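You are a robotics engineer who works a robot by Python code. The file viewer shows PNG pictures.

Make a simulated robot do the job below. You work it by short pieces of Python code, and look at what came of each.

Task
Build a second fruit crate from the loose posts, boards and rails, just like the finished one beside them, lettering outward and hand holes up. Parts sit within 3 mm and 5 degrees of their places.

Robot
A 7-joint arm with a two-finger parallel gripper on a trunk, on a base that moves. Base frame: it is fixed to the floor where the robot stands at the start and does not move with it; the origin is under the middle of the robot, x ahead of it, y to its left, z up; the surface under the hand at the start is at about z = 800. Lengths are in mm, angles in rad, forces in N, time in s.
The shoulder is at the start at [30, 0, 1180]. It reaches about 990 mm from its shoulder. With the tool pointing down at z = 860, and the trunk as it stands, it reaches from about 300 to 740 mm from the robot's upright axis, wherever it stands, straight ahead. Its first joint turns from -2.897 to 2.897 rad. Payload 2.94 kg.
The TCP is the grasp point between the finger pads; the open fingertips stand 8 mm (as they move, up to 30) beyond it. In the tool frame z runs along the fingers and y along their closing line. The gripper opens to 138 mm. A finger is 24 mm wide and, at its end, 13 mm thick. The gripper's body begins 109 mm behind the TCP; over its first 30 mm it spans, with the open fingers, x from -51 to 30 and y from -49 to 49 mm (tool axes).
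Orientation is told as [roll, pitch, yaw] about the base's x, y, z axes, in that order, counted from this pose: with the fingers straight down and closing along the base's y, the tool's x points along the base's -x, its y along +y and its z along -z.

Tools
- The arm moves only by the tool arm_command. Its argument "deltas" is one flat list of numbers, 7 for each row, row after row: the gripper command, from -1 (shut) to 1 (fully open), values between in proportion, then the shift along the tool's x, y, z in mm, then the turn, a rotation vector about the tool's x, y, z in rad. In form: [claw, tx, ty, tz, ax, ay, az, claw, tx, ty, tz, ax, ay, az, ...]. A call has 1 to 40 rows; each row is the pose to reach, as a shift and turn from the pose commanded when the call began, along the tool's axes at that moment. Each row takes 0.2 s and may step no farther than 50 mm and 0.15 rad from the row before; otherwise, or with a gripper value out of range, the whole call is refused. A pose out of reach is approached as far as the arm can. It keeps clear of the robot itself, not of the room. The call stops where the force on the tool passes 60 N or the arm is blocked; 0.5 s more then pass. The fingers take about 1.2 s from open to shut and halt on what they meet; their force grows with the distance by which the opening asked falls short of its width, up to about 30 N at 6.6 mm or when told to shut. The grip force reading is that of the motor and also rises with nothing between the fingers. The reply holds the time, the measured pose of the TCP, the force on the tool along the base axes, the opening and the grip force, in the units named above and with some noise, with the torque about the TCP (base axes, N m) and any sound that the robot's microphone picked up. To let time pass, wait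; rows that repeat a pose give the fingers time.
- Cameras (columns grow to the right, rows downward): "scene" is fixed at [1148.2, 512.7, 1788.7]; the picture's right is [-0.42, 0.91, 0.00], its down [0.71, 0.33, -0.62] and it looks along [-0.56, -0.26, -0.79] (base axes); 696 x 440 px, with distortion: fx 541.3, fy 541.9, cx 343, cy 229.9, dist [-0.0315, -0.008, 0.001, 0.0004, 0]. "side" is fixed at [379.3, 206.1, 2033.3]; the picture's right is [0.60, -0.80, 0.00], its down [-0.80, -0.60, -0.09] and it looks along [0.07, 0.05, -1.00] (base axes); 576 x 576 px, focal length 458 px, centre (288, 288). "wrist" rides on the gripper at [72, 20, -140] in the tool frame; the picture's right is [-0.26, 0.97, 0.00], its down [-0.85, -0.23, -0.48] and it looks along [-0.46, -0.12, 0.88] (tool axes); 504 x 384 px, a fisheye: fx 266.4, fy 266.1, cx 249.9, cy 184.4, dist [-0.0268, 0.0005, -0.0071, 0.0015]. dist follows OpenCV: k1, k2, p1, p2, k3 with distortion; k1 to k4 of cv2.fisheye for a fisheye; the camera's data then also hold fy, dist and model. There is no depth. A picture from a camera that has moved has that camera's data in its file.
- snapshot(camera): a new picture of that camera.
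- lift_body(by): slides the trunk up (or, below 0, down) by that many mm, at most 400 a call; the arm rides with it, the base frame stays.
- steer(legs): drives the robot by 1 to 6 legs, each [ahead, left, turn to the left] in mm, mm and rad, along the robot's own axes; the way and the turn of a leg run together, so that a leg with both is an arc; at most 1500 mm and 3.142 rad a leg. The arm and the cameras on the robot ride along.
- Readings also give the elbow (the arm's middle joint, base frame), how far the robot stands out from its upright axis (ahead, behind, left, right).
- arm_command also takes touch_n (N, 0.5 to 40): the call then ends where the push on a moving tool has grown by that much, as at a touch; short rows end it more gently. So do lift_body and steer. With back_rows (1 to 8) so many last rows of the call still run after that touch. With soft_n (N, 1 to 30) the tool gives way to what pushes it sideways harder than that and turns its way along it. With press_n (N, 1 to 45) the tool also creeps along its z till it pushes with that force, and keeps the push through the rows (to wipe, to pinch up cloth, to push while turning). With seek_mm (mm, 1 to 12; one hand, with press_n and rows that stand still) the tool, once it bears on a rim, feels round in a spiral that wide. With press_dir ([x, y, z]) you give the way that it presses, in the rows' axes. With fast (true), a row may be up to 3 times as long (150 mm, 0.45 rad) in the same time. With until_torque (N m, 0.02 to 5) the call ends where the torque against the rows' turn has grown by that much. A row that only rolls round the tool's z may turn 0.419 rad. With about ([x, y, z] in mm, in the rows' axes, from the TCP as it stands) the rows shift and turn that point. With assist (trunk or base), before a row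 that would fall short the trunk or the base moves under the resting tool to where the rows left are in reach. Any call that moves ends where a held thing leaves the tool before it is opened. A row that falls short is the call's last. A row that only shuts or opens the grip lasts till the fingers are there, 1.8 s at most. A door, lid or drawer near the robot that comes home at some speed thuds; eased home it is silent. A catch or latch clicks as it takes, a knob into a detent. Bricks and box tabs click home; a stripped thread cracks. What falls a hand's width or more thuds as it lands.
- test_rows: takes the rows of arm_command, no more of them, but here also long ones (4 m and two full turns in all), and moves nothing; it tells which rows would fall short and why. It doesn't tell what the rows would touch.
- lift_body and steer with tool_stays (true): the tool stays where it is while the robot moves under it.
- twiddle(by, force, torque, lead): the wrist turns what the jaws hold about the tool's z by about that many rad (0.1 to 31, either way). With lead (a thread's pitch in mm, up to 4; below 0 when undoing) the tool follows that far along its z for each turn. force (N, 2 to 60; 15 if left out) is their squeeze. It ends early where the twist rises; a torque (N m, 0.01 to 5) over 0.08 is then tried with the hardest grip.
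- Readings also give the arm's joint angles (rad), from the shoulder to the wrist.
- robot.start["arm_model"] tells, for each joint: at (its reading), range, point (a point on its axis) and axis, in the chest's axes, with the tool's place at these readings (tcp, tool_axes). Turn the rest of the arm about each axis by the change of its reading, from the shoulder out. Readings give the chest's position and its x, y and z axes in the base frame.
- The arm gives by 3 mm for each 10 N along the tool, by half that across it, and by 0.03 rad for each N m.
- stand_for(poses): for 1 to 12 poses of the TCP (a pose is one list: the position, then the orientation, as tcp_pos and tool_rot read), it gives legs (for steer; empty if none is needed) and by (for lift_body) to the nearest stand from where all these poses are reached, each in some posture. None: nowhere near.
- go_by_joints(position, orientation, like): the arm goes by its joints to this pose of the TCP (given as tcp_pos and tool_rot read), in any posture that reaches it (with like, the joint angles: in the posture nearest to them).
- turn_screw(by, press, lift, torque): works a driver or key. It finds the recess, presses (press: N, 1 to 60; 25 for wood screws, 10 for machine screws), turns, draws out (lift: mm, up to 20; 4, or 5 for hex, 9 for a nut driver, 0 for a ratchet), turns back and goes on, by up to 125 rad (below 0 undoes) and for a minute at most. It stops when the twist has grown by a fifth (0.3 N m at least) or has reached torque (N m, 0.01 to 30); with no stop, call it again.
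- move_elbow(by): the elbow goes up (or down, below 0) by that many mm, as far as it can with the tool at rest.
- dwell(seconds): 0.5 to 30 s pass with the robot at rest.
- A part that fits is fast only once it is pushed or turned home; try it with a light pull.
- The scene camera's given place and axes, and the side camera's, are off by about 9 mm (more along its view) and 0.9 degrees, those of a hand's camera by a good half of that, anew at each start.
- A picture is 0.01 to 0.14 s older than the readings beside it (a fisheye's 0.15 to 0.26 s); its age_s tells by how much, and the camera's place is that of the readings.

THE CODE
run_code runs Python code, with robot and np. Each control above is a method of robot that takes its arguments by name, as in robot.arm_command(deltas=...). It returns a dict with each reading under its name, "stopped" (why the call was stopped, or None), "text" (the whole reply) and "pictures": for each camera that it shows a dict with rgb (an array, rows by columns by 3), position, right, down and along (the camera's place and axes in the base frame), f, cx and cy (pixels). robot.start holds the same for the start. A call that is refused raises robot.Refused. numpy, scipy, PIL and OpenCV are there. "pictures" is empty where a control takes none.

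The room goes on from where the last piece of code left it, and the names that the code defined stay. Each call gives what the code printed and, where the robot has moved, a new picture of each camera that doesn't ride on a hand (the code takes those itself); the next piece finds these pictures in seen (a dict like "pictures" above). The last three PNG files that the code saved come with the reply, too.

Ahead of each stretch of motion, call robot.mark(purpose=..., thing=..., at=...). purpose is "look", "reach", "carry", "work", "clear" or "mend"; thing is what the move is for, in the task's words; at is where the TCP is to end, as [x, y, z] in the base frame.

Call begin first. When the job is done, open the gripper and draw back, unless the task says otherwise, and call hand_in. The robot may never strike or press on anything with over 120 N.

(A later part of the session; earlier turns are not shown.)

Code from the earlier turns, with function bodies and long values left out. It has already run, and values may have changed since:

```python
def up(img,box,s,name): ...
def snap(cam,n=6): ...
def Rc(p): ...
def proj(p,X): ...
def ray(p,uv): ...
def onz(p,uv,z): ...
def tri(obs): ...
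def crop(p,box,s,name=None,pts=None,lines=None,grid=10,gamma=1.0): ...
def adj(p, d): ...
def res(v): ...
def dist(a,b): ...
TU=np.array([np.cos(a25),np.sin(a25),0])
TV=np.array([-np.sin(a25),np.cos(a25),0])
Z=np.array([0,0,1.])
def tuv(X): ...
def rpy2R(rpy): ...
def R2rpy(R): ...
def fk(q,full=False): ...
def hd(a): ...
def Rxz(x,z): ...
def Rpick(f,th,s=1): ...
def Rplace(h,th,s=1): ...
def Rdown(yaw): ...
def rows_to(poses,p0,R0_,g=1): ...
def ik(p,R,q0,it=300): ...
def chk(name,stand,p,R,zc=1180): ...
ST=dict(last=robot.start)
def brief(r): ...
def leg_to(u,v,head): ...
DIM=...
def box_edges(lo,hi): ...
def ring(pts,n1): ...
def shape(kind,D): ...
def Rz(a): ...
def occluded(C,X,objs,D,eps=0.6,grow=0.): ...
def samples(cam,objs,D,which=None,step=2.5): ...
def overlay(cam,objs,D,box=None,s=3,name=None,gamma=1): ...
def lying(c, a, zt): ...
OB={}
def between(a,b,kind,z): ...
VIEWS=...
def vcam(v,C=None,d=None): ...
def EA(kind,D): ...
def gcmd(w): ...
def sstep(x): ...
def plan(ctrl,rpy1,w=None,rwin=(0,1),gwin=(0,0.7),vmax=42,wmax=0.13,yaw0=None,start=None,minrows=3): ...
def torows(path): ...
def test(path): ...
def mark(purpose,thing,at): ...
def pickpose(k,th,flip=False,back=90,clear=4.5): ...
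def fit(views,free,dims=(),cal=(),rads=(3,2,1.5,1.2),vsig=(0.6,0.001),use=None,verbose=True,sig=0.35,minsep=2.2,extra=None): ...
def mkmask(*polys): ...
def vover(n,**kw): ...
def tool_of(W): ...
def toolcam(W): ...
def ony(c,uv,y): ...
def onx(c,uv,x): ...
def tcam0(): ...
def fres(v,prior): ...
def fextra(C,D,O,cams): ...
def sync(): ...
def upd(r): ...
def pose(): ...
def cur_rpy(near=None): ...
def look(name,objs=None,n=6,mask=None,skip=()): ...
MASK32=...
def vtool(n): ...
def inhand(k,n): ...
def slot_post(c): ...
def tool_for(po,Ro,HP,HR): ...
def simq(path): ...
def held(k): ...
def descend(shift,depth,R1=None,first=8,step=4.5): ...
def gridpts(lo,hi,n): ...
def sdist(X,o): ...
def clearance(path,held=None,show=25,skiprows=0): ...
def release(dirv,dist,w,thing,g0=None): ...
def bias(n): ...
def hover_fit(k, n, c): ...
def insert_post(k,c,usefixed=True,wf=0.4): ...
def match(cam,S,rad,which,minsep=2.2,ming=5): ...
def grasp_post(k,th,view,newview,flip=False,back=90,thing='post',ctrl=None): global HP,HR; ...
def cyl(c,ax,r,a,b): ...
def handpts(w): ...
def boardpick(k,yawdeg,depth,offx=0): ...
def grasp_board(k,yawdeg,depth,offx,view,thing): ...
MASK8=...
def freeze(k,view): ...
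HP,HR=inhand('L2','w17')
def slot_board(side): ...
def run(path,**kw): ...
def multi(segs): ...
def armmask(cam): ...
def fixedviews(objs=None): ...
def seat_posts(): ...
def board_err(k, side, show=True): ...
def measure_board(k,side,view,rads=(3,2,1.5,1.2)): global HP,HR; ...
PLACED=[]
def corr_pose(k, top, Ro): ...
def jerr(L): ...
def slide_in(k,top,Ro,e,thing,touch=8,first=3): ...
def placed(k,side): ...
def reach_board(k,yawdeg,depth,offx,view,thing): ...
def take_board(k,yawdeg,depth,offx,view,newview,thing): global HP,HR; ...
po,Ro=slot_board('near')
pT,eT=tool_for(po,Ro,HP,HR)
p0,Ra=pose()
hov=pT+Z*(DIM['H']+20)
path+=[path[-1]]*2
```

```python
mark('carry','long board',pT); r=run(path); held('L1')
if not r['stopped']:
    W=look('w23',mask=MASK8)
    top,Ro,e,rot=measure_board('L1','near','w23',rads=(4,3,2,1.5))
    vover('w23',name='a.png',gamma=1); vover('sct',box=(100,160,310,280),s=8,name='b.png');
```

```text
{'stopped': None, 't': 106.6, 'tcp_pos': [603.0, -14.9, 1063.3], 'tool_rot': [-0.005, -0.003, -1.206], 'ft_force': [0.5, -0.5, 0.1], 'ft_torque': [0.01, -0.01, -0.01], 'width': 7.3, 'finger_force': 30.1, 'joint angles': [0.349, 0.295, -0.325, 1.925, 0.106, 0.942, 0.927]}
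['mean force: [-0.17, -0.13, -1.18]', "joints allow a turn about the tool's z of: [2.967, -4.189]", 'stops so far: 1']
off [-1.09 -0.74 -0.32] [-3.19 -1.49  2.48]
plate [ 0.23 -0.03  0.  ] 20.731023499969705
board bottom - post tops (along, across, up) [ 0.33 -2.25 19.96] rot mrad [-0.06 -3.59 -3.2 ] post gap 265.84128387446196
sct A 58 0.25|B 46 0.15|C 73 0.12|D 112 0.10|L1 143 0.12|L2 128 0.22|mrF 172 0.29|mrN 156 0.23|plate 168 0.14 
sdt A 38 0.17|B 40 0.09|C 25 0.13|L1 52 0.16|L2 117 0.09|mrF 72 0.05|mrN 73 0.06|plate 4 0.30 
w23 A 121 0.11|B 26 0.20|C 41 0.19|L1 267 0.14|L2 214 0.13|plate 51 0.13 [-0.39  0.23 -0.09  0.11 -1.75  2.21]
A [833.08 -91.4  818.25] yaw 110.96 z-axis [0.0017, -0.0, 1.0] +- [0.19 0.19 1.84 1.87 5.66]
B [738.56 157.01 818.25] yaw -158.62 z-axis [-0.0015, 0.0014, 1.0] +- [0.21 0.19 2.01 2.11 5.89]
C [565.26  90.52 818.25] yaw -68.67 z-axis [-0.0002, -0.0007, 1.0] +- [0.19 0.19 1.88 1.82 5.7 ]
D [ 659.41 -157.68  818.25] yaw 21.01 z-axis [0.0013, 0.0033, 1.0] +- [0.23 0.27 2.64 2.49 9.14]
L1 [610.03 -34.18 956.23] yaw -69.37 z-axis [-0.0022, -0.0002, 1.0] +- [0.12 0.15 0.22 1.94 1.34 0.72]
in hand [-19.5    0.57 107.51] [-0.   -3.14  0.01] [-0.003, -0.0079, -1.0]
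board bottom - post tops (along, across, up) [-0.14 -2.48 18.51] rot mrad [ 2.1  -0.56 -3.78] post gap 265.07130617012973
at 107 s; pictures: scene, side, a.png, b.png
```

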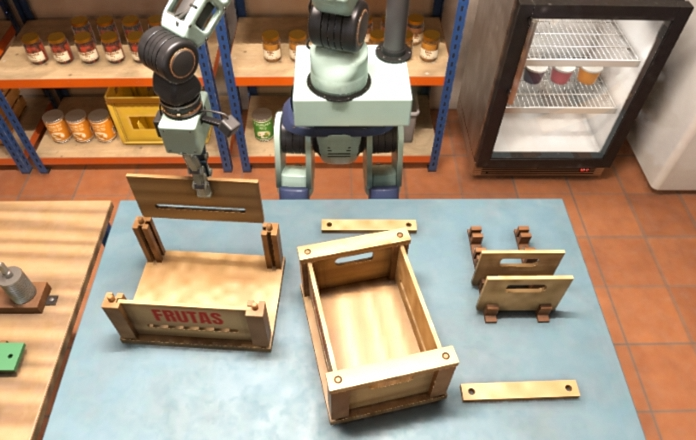

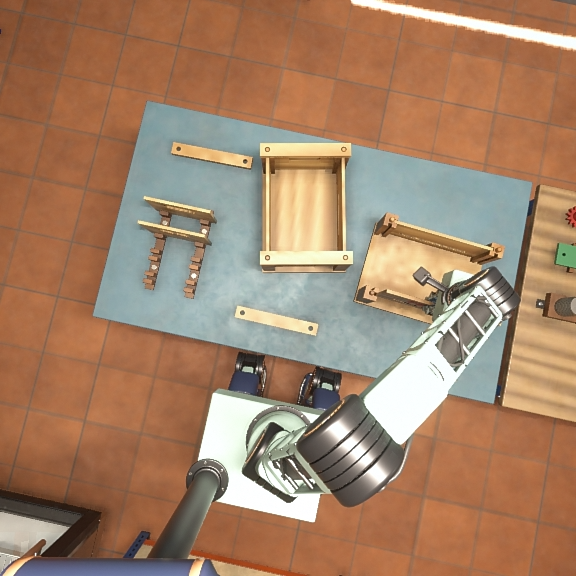

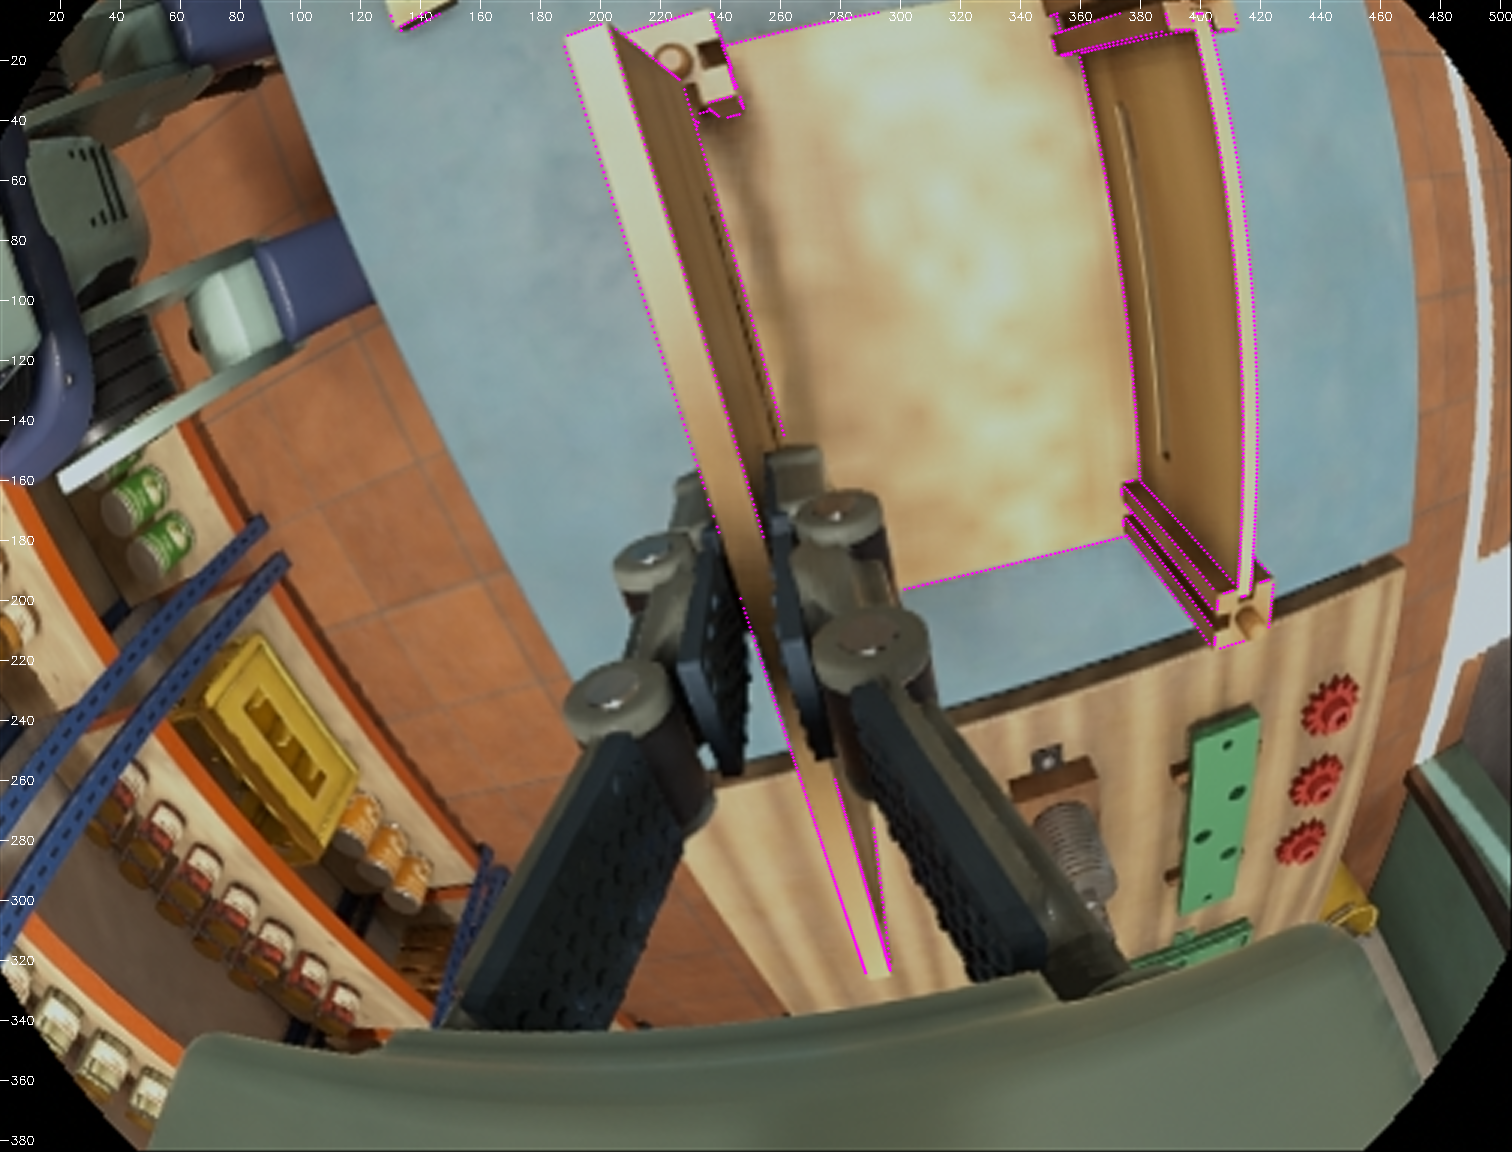

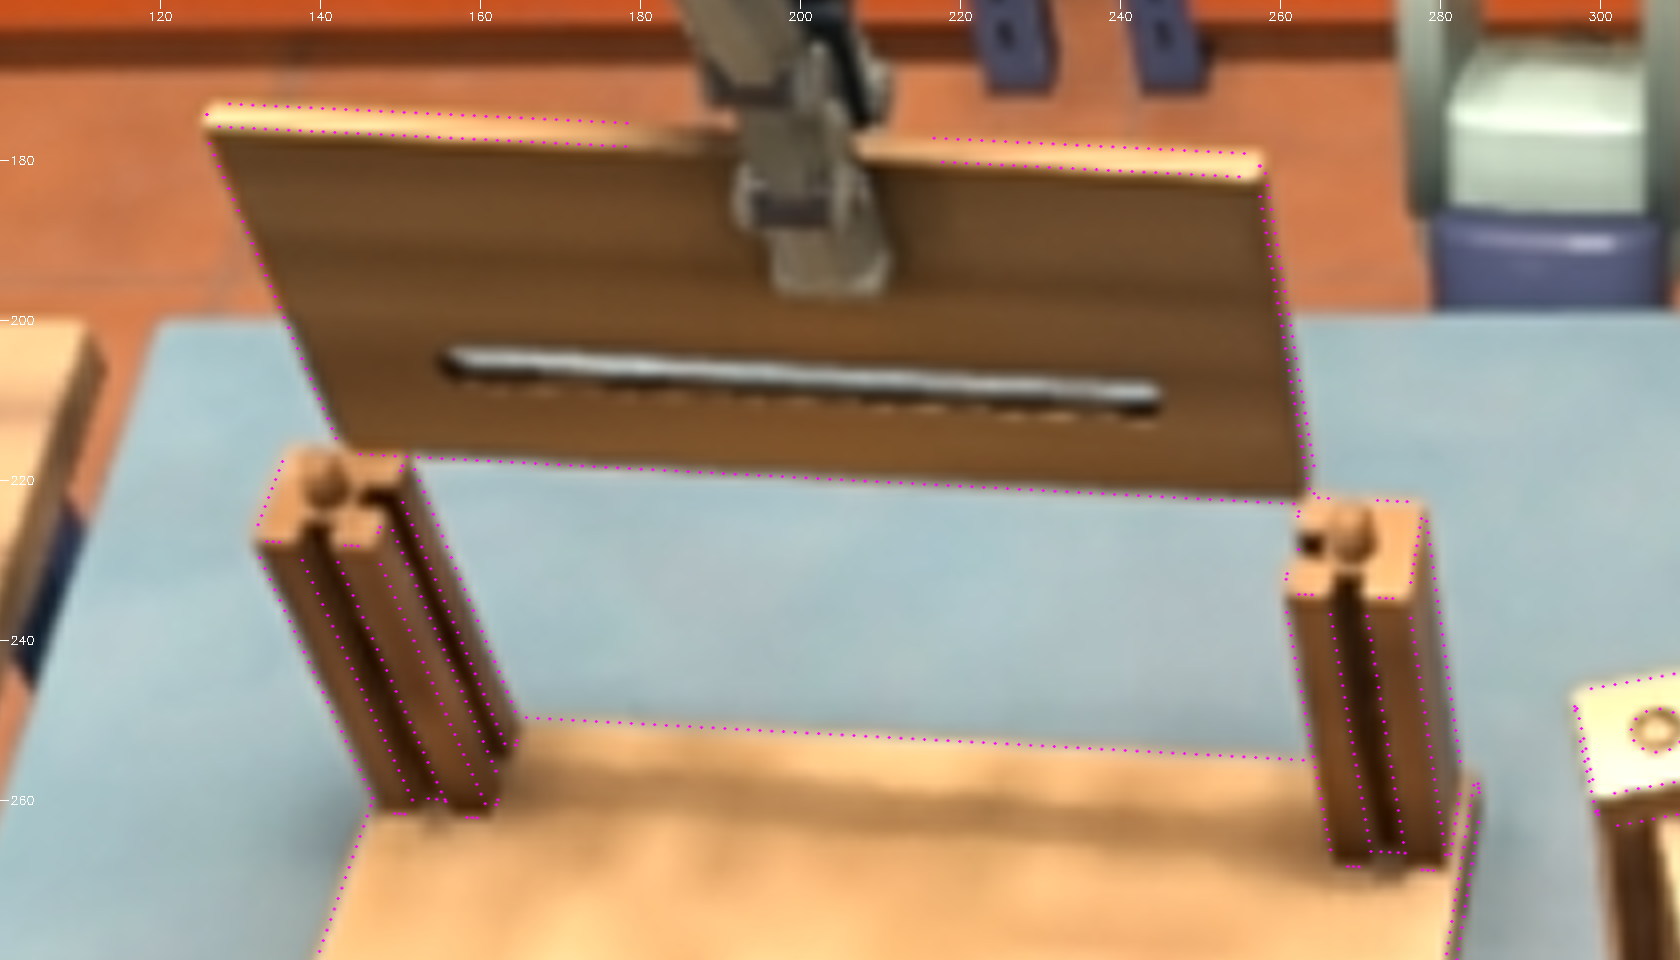

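```python
r=slide_in('L1',top,Ro,e,'long board',first=8)
held('L1'); W=look('tmp',mask=MASK8); vover('tmp',name='a.png'); del VIEWS['tmp']
```

```text
shift [2.53 0.75 0.  ] depth 141.98867050304946
{'stopped': None, 't': 112.7, 'tcp_pos': [606.9, -13.6, 926.8], 'tool_rot': [-0.005, -0.003, -1.206], 'ft_force': [-0.1, 0.6, 6.9], 'ft_torque': [0.08, 0.03, 0.08], 'width': 7.3, 'finger_force': 29.8, 'joint angles': [0.408, 0.559, -0.257, 2.011, 0.227, 0.604, 0.833]}
["joints allow a turn about the tool's z of: [2.967, -4.887]", 'stops so far: 1']
off [-0.72  0.79  4.55] [ 0.54 -0.01 -3.65]
went down 137.4386078917653 of 137.98867050304946
at 113 s; pictures: scene, side, a.png
```

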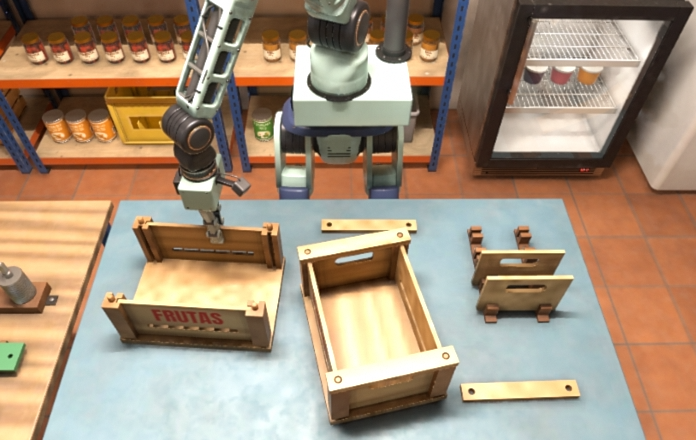

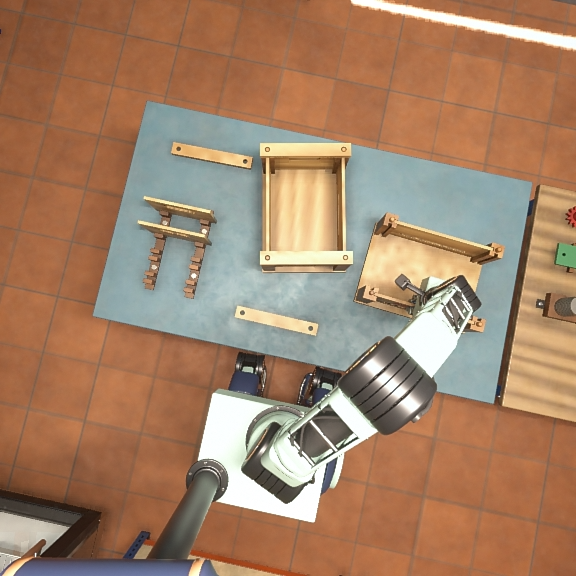

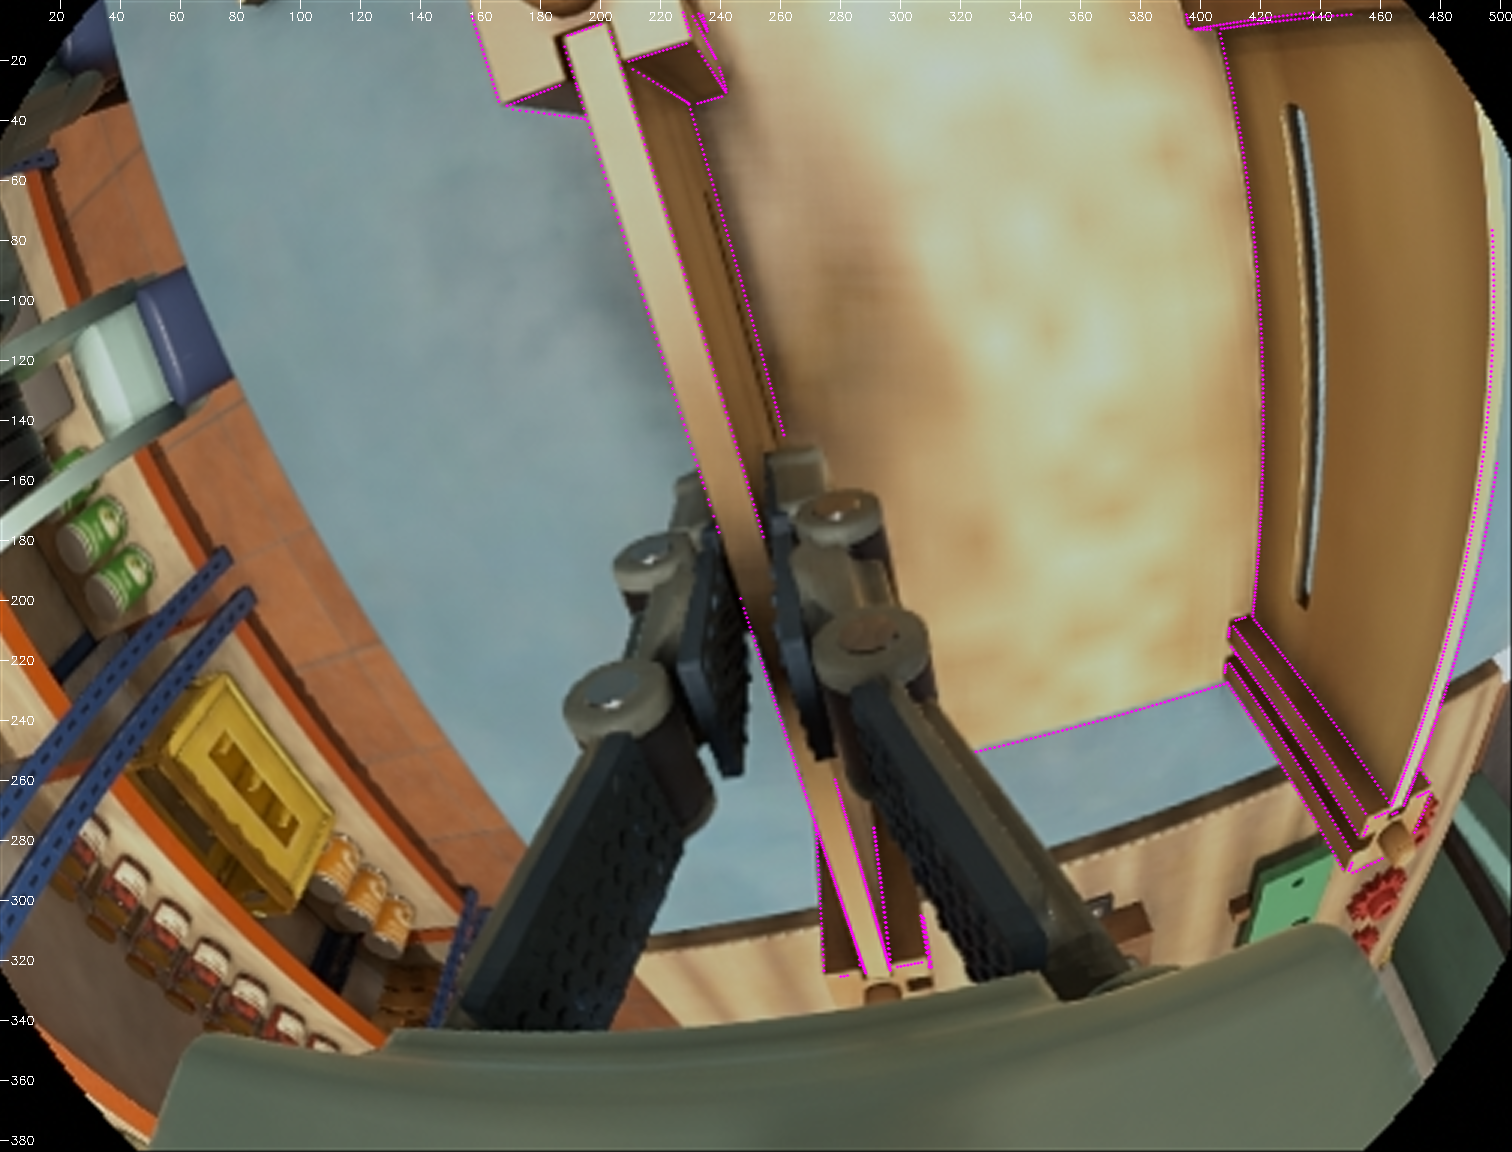

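```python
placed('L1','near')
cam=vcam(VIEWS['w17']); o=OB['S2']
for uv in [(93,200),(101,186),(107,185.5),(128,225),(143.5,252),(137,266),(113,237)]:
    d=ray(cam,uv)[0]; n=o['R'][:,1]; t=((o['p']+n*DIM['bT']/2-cam['position'])@n)/(d@n); x=o['R'].T@(cam['position']+d*t-o['p']); print(uv,x[0].round(1),(DIM['bH']-x[2]).round(1))
release(Z,58,34,'long board')
def reach_board(k,yawdeg,depth,offx,view,thing,bulge=0):
    pG,eG=boardpick(k,yawdeg,depth,offx); pre=pG+Z*(depth+15); p0,Ra=pose()
    path=plan([p0+Z*45,(p0+pre)/2*[1,1,0]+Z*1030+TU*bulge,pre+Z*65,pre],eG,w=34,rwin=(0.05,0.85),yaw0=cur_rpy(0.436)[2]); path+=[path[-1]]*2
    clearance(path+[(pG,rpy2R(eG),34)],show=25)
    if test(path) and simq(path)[:,1].min()>0.12 and np.abs(simq(path)[:,6]).max()<2.9:
        mark('reach',thing,pG); r=run(path)
        W=look(view,mask=MASK32,skip=('A','B','C','D','plate')+tuple(PLACED))
        fit([view],{},vsig=(1.5,0.002),rads=(4,3,2,1.5)); vover(view,name='a.png',gamma=0.8); print(bias(view))
reach_board('S1',-65,55,0,'w24','end board',bulge=100)
```

```text
(93, 200) -37.4 20.6
(101, 186) -40.3 37.4
(107, 185.5) -36.5 44.8
(128, 225) 4.2 44.0
(143.5, 252) 35.6 42.6
(137, 266) 35.3 23.5
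(113, 237) -2.8 18.5
{'stopped': None, 't': 115.5, 'tcp_pos': [604.7, -13.5, 981.1], 'tool_rot': [-0.005, -0.003, -1.206], 'ft_force': [0.2, -0.2, 0.1], 'ft_torque': [0.0, 0.02, 0.02], 'width': 33.5, 'finger_force': 0.1, 'joint angles': [0.375, 0.443, -0.298, 1.997, 0.182, 0.731, 0.867]}
["joints allow a turn about the tool's z of: [2.967, -4.887]", 'stops so far: 1']
off [-0.88 -2.1  -4.58] [-1.48 -1.17  0.77]
('fing', 'S1') [(17, 20), (18, 20), (19, 20), (20, 13)]
('fing', 'S2') [(20, 19)]
q end [-0.75  0.81 -0.04  1.56  0.04  0.77  2.27] q min [-0.75  0.3  -0.3   1.55  0.03  0.76  0.9 ] q max [ 0.35  0.81 -0.04  2.06  0.16  0.93  2.27]
20 rows: every row is in reach
{'stopped': None, 't': 119.7, 'tcp_pos': [395.7, 577.1, 974.8], 'tool_rot': [-0.003, 0.002, -1.132], 'ft_force': [0.2, -0.2, -0.1], 'ft_torque': [-0.01, 0.01, 0.02], 'width': 33.5, 'finger_force': 0.2, 'joint angles': [-0.747, 0.698, -0.038, 1.531, 0.037, 0.913, 2.269]}
['mean force: [-0.01, 0.2, -0.1]', "joints allow a turn about the tool's z of: [1.396, -5.934]", 'stops so far: 1']
off [-1.4   1.52  4.6 ] [2.74 3.95 3.1 ]
w24 S1 235 0.23|S2 209 0.19|mrF 100 0.13|r1 78 0.15|r2 223 0.14 [ 1.55 -1.01  1.75  2.52 -2.37  7.09]
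[ 1.04  0.57 -2.23]
at 120 s; pictures: scene, side, a.png
```

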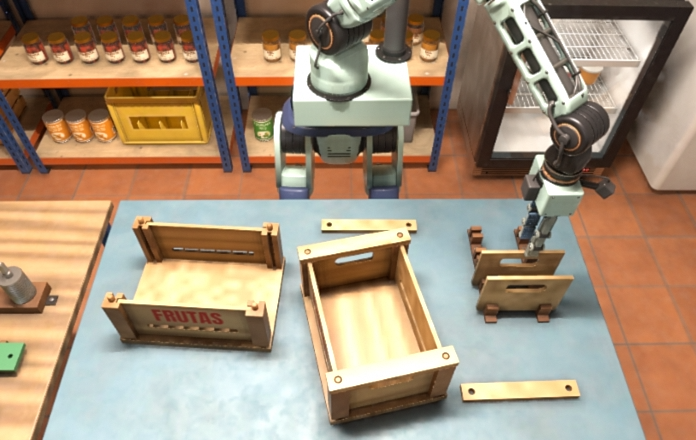

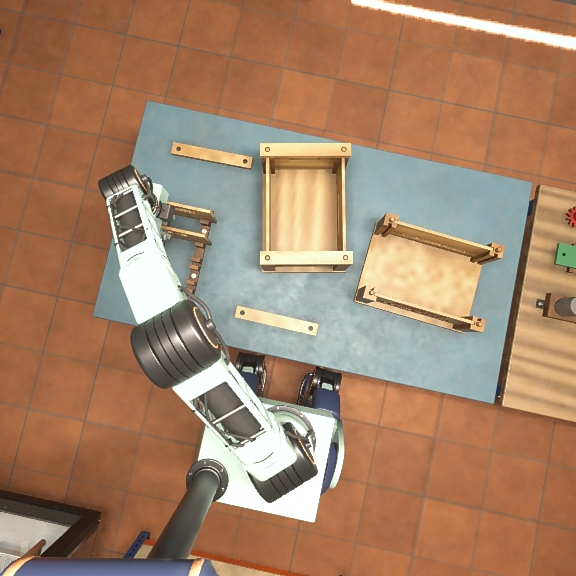

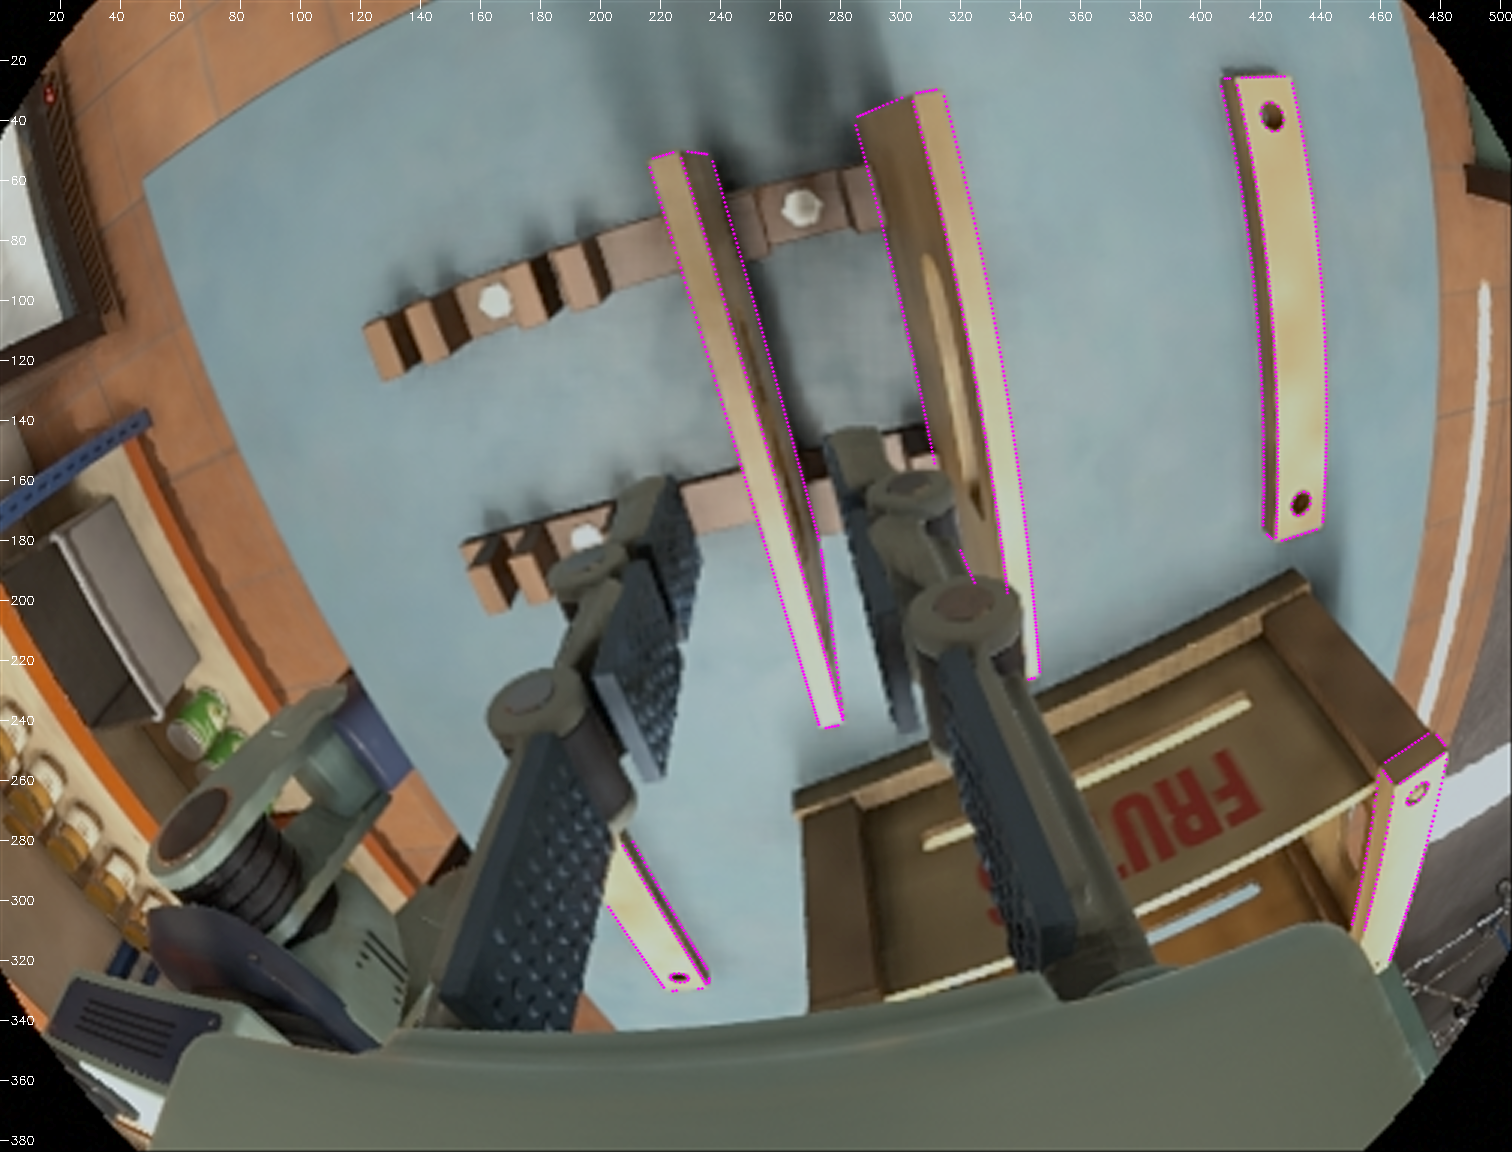

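```python
take_board('S1',-65,55,0,'w24','w25','end board')
def carry_board_path(k,side,yawdeg,bulge=0,rwin=(0.25,0.88)):
    po,Ro=slot_board(side); best=None
    for a in (0,180):
        pT,eT=tool_for(po,Ro@Rz(a),HP,HR)
        if best is None or abs(eT[2]-np.radians(yawdeg))<abs(best[1][2]-np.radians(yawdeg)): best=(pT,eT)
    pT,eT=best; p0,Ra=pose(); hov=pT+Z*(DIM['H']+20); zc=1115-107+HP[2]
    path=plan([p0+Z*140,p0+Z*235,(p0+hov)/2*[1,1,0]+Z*zc+TU*bulge,hov+Z*35,hov+Z*60,hov],eT,rwin=rwin,vmax=44,wmax=0.14,yaw0=cur_rpy(0.436)[2]); path+=[path[-1]]*2
    clearance(path,held=k,show=30); ok=test(path) and simq(path)[:,1].min()>0.12; print(pT,eT,ok); return path,pT,ok
path,pT,ok=carry_board_path('S1','right',21,bulge=60)
```

```text
('fing', 'S1') [(1, 12), (2, 12), (3, 12), (4, 12)]
q end [-0.75  0.81 -0.04  1.57  0.04  0.77  2.27] q min [-0.75  0.7  -0.04  1.55  0.04  0.77  2.27] q max [-0.75  0.81 -0.04  1.57  0.04  0.89  2.27]
7 rows: every row is in reach
{'stopped': None, 't': 121.9, 'tcp_pos': [397.1, 574.9, 902.4], 'tool_rot': [-0.002, 0.001, -1.137], 'ft_force': [0.2, -0.1, -0.1], 'ft_torque': [0.01, 0.0, 0.02], 'width': 7.6, 'finger_force': 29.6, 'joint angles': [-0.749, 0.813, -0.044, 1.56, 0.047, 0.77, 2.264]}
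['mean force: [-0.09, 0.31, -0.53]', "joints allow a turn about the tool's z of: [1.396, -5.934]", 'stops so far: 1']
off [ 0.34  0.53 -1.39] [ 1.35  1.18 -2.07]
w25 S1 210 0.20|S2 325 0.15|mrF 28 0.14|r1 7 0.18|r2 253 0.13 [ 0.52  0.26  0.99 -1.43  0.06  1.03]
S1 [397.67 574.32 808.9 ] yaw 114.65 z-axis [-0.0023, -0.0054, 1.0] +- [0.08 0.1  0.2  1.71 1.52 0.89]
[ 1.4   0.38 92.75] [[1.0, -0.0, -0.0037], [-0.0001, -1.0, -0.0047], [-0.0037, 0.0047, -1.0]]
('held', 'table') [(0, 27)]
('held', 'rack') [(0, -9), (1, 26)]
('held', 'A') [(22, 17), (23, 7), (24, 7), (25, 7)]
('held', 'D') [(22, 17), (23, 7), (24, 7), (25, 7)]
('held', 'L1') [(23, 23), (24, 23), (25, 23)]
('held', 'L2') [(23, 24), (24, 24), (25, 24)]
q end [ 0.69  0.72 -0.13  1.25  0.09  1.17 -0.74] q min [-0.75  0.26 -0.2   1.23  0.03  0.8  -0.74] q max [ 0.69  0.78 -0.05  1.85  0.1   1.22  2.27]
26 rows: every row is in reach
[ 747.16 -124.5   911.  ] [-0.   -0.    0.36] True
at 122 s; pictures: scene, side, a.png
```

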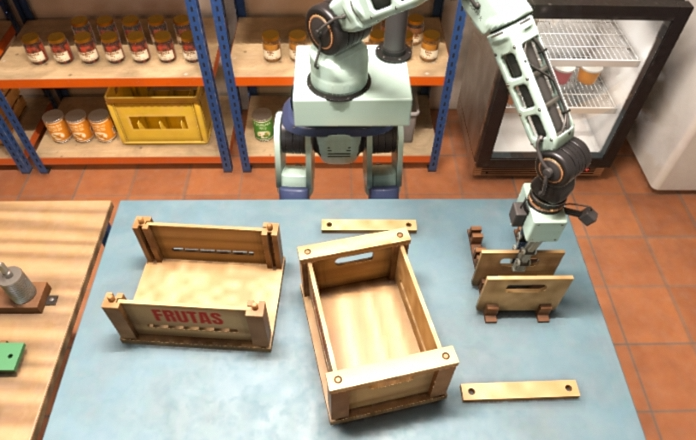

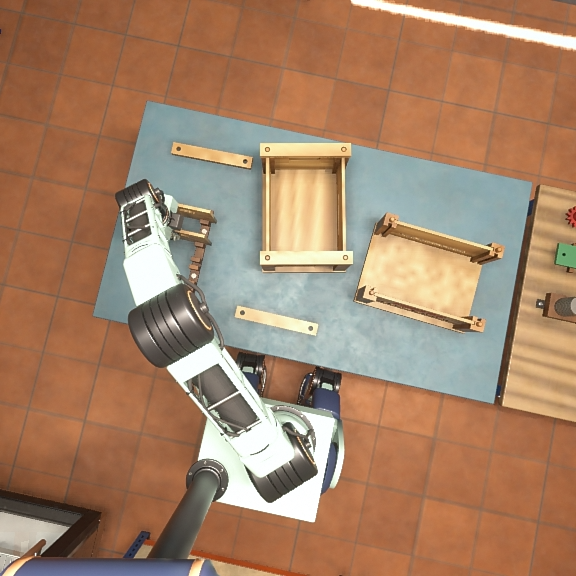

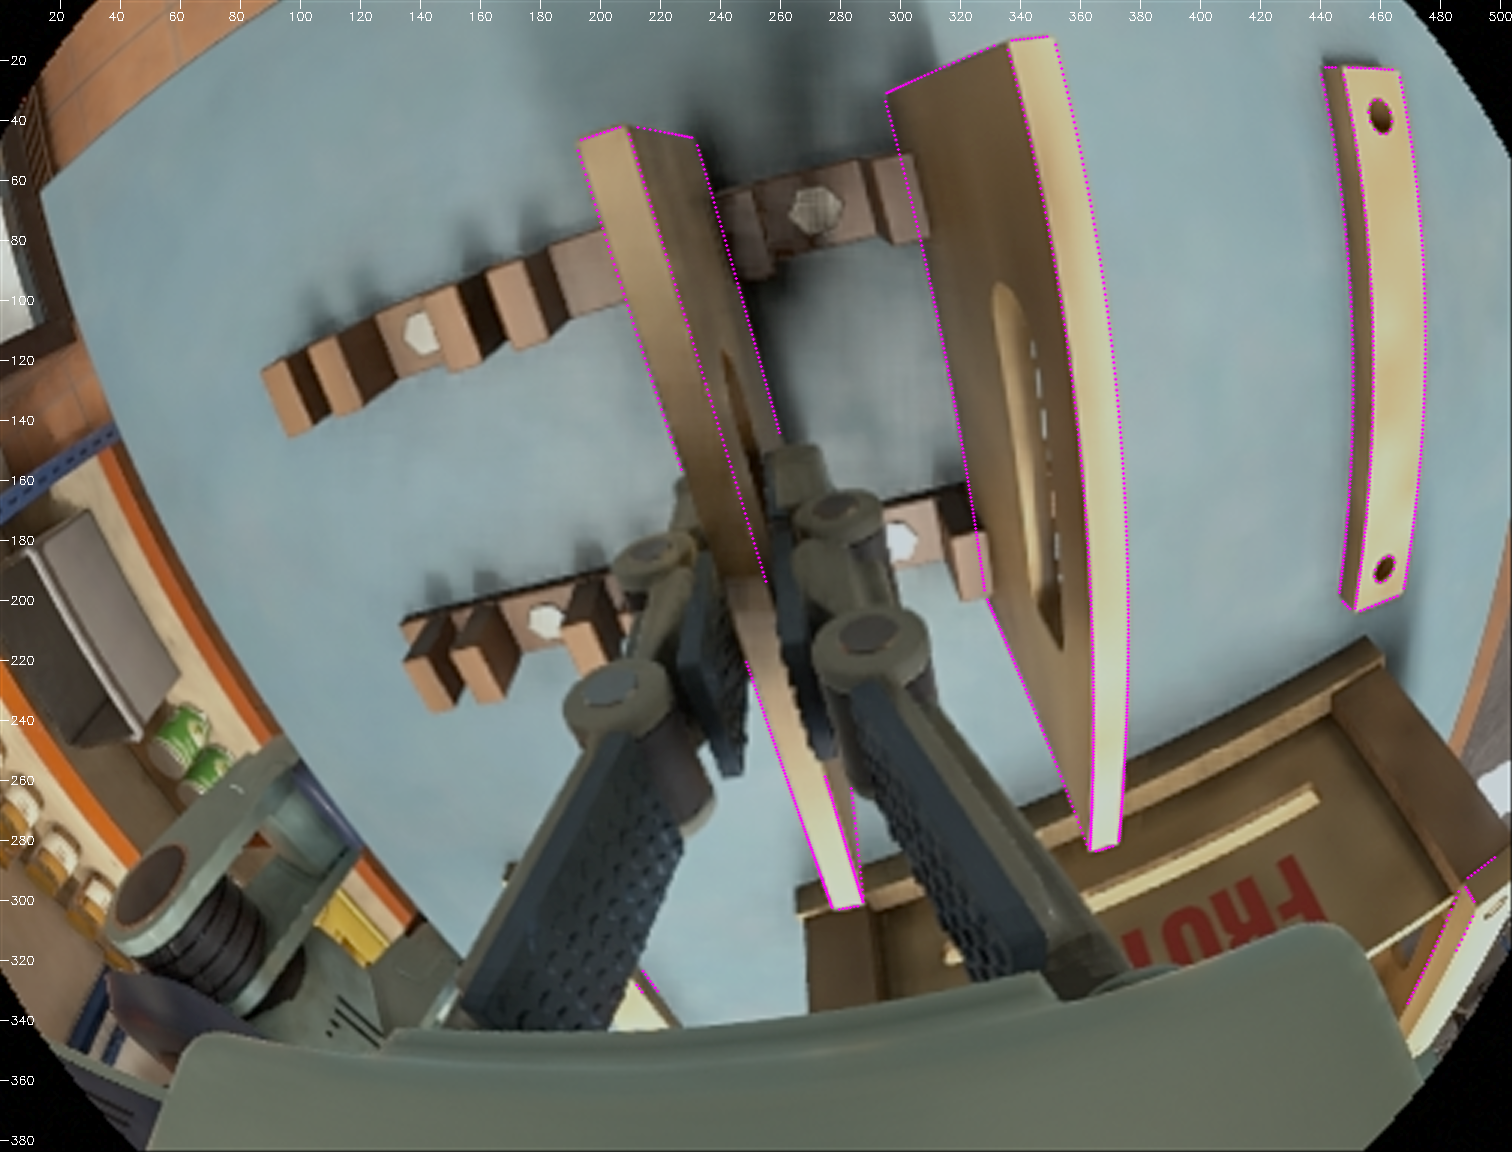

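```python
mark('carry','end board',pT); r=run(path); held('S1')
if not r['stopped']:
    W=look('w26',mask=MASK8)
    top,Ro,e,rot=measure_board('S1','right','w26',rads=(4,3,2,1.5))
    vover('w26',name='a.png',gamma=1); vover('sct',box=(70,170,210,360),s=7,name='b.png');
```

```text
{'stopped': None, 't': 127.5, 'tcp_pos': [747.7, -123.6, 1051.2], 'tool_rot': [-0.007, -0.001, 0.363], 'ft_force': [0.2, 0.1, -1.3], 'ft_torque': [-0.03, -0.02, -0.01], 'width': 7.6, 'finger_force': 29.6, 'joint angles': [0.679, 0.728, -0.143, 1.246, 0.101, 1.168, -0.747]}
['mean force: [0.19, -0.15, -0.54]', "joints allow a turn about the tool's z of: [4.189, -2.618]", 'stops so far: 1']
off [1.4  0.51 0.33] [-0.38 -1.86  0.04]
plate [-0.07  0.19  0.  ] 20.841936736957436
board bottom - post tops (along, across, up) [ 0.18  1.82 19.34] rot mrad [ 1.12  1.64 -3.42] post gap 185.9033345119692
sct A 60 0.18|B 45 0.21|C 71 0.17|D 76 0.16|L1 135 0.25|L2 142 0.22|S1 90 0.16|mrF 168 0.29|mrN 156 0.23|plate 126 0.22 
sdt A 41 0.16|B 39 0.08|C 25 0.09|D 2 0.08|L1 105 0.34|L2 117 0.09|S1 27 0.08|mrF 72 0.06|mrN 73 0.06|plate 28 0.09 
w26 A 8 0.22|B 127 0.11|C 116 0.10|D 23 0.08|L1 226 0.32|L2 190 0.21|S1 217 0.16|plate 102 0.10 [-0.31 -1.82  0.11 -0.9  -2.49  0.04]
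A [833.27 -91.27 818.25] yaw 111.52 z-axis [0.001, 0.0018, 1.0] +- [0.2  0.19 2.18 2.17 7.06]
B [738.26 157.04 818.25] yaw -159.14 z-axis [-0.0015, 0.0025, 1.0] +- [0.16 0.19 2.05 1.66 5.06]
C [564.84  90.84 818.25] yaw -68.87 z-axis [0.001, 0.0034, 1.0] +- [0.14 0.18 2.04 1.65 4.7 ]
D [ 659.43 -157.47  818.25] yaw 20.51 z-axis [-0.0015, 0.003, 1.0] +- [0.22 0.25 2.46 2.17 7.37]
S1 [ 746.67 -125.33  956.82] yaw -159.32 z-axis [-0.0052, 0.0012, 1.0] +- [0.13 0.16 0.26 1.49 2.03 0.84]
in hand [ 1.21  0.49 93.09] [ 3.14 -0.   -0.  ] [-0.0012, -0.0052, -1.0]
board bottom - post tops (along, across, up) [ 0.11  1.29 19.09] rot mrad [ 2.91  4.44 -1.75] post gap 186.24716255044515
at 127 s; pictures: scene, side, a.png, b.png
```

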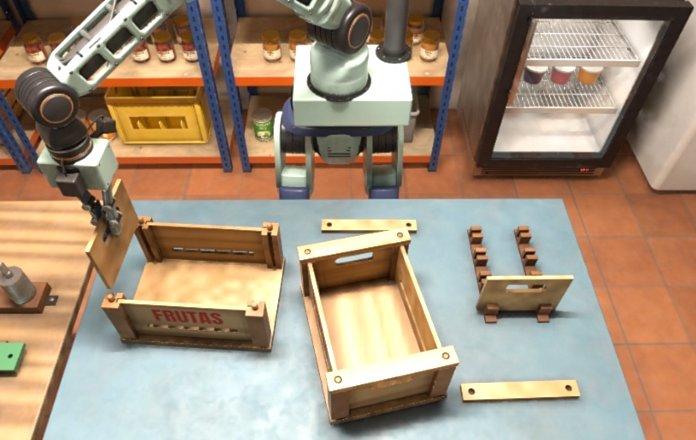

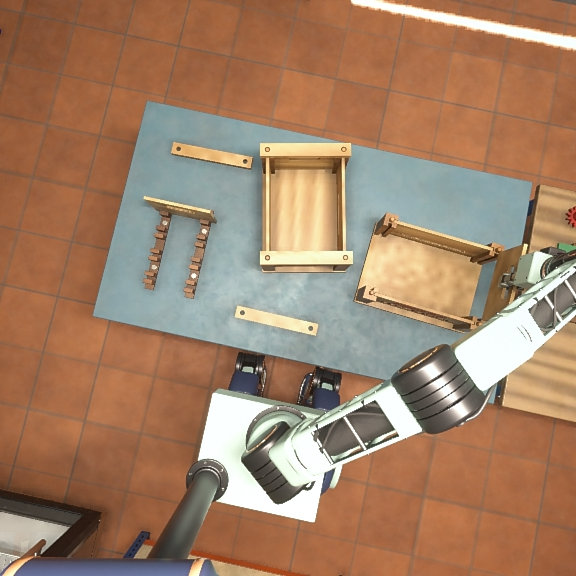

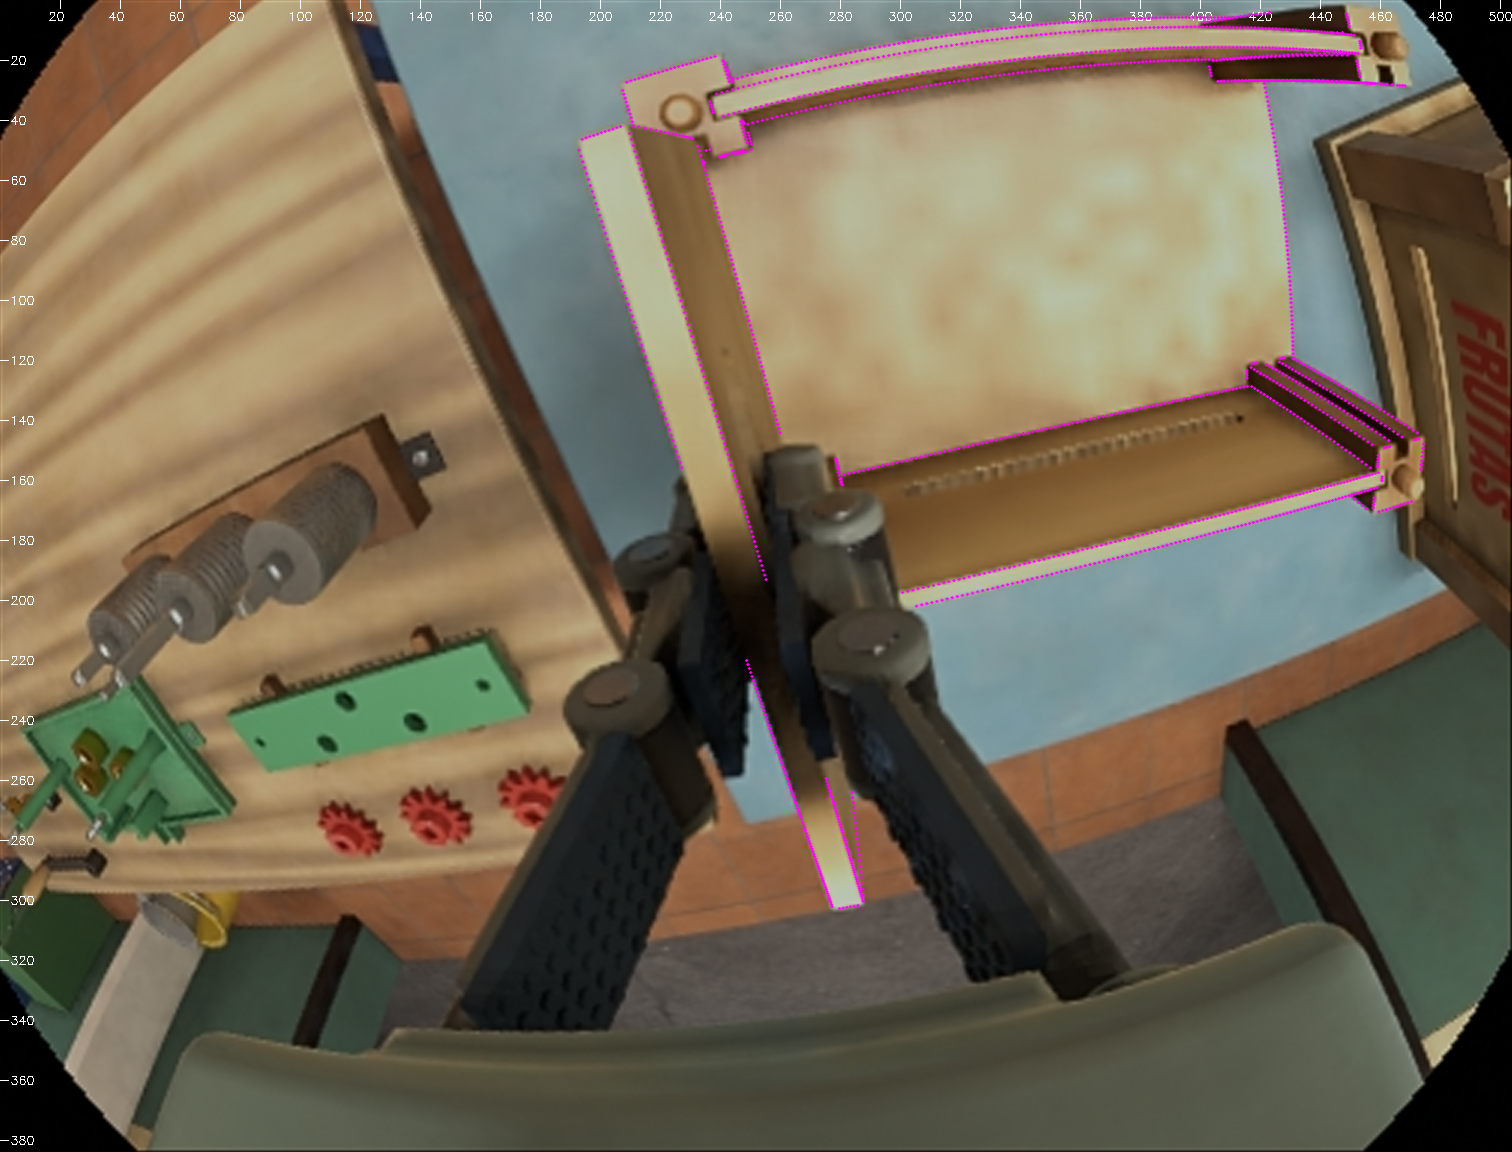

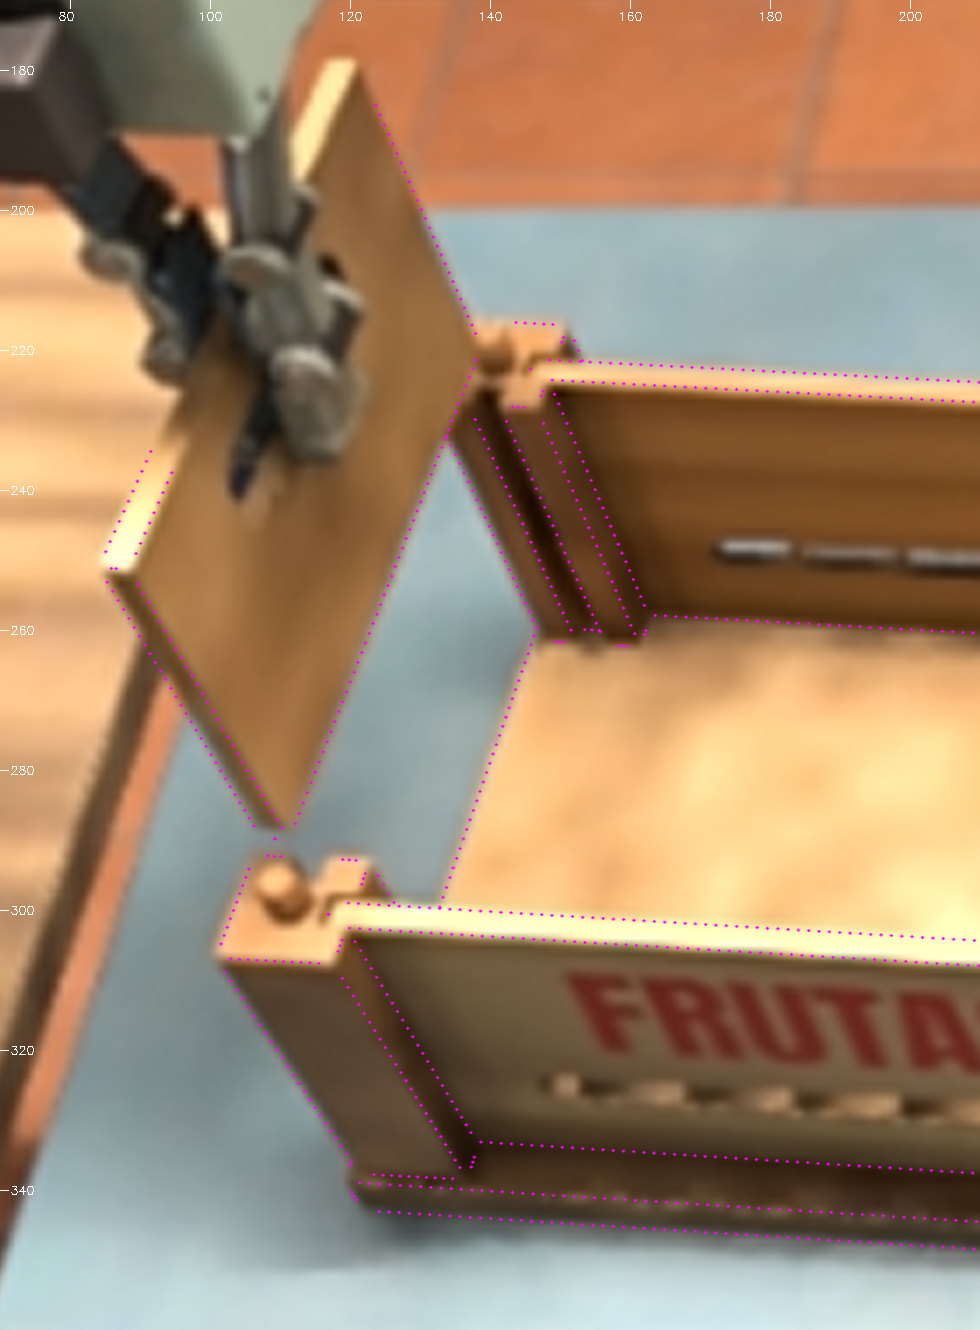

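```python
r=slide_in('S1',top,Ro,e,'end board',first=8)
held('S1'); W=look('tmp',mask=MASK8); vover('tmp',name='a.png'); del VIEWS['tmp']
```

```text
shift [0.13 1.14 0.  ] depth 142.571601412217
{'stopped': None, 't': 133.5, 'tcp_pos': [747.7, -121.2, 912.0], 'tool_rot': [-0.004, 0.0, 0.362], 'ft_force': [-0.4, -1.1, 6.3], 'ft_torque': [-0.17, 0.22, 0.04], 'width': 7.6, 'finger_force': 30.0, 'joint angles': [0.686, 0.915, -0.12, 1.328, 0.119, 0.906, -0.756]}
["joints allow a turn about the tool's z of: [4.189, -2.793]", 'stops so far: 1']
off [1.42 1.38 4.45] [-1.32  0.28 -2.45]
went down 138.12008894826442 of 138.571601412217
at 134 s; pictures: scene, side, a.png
```

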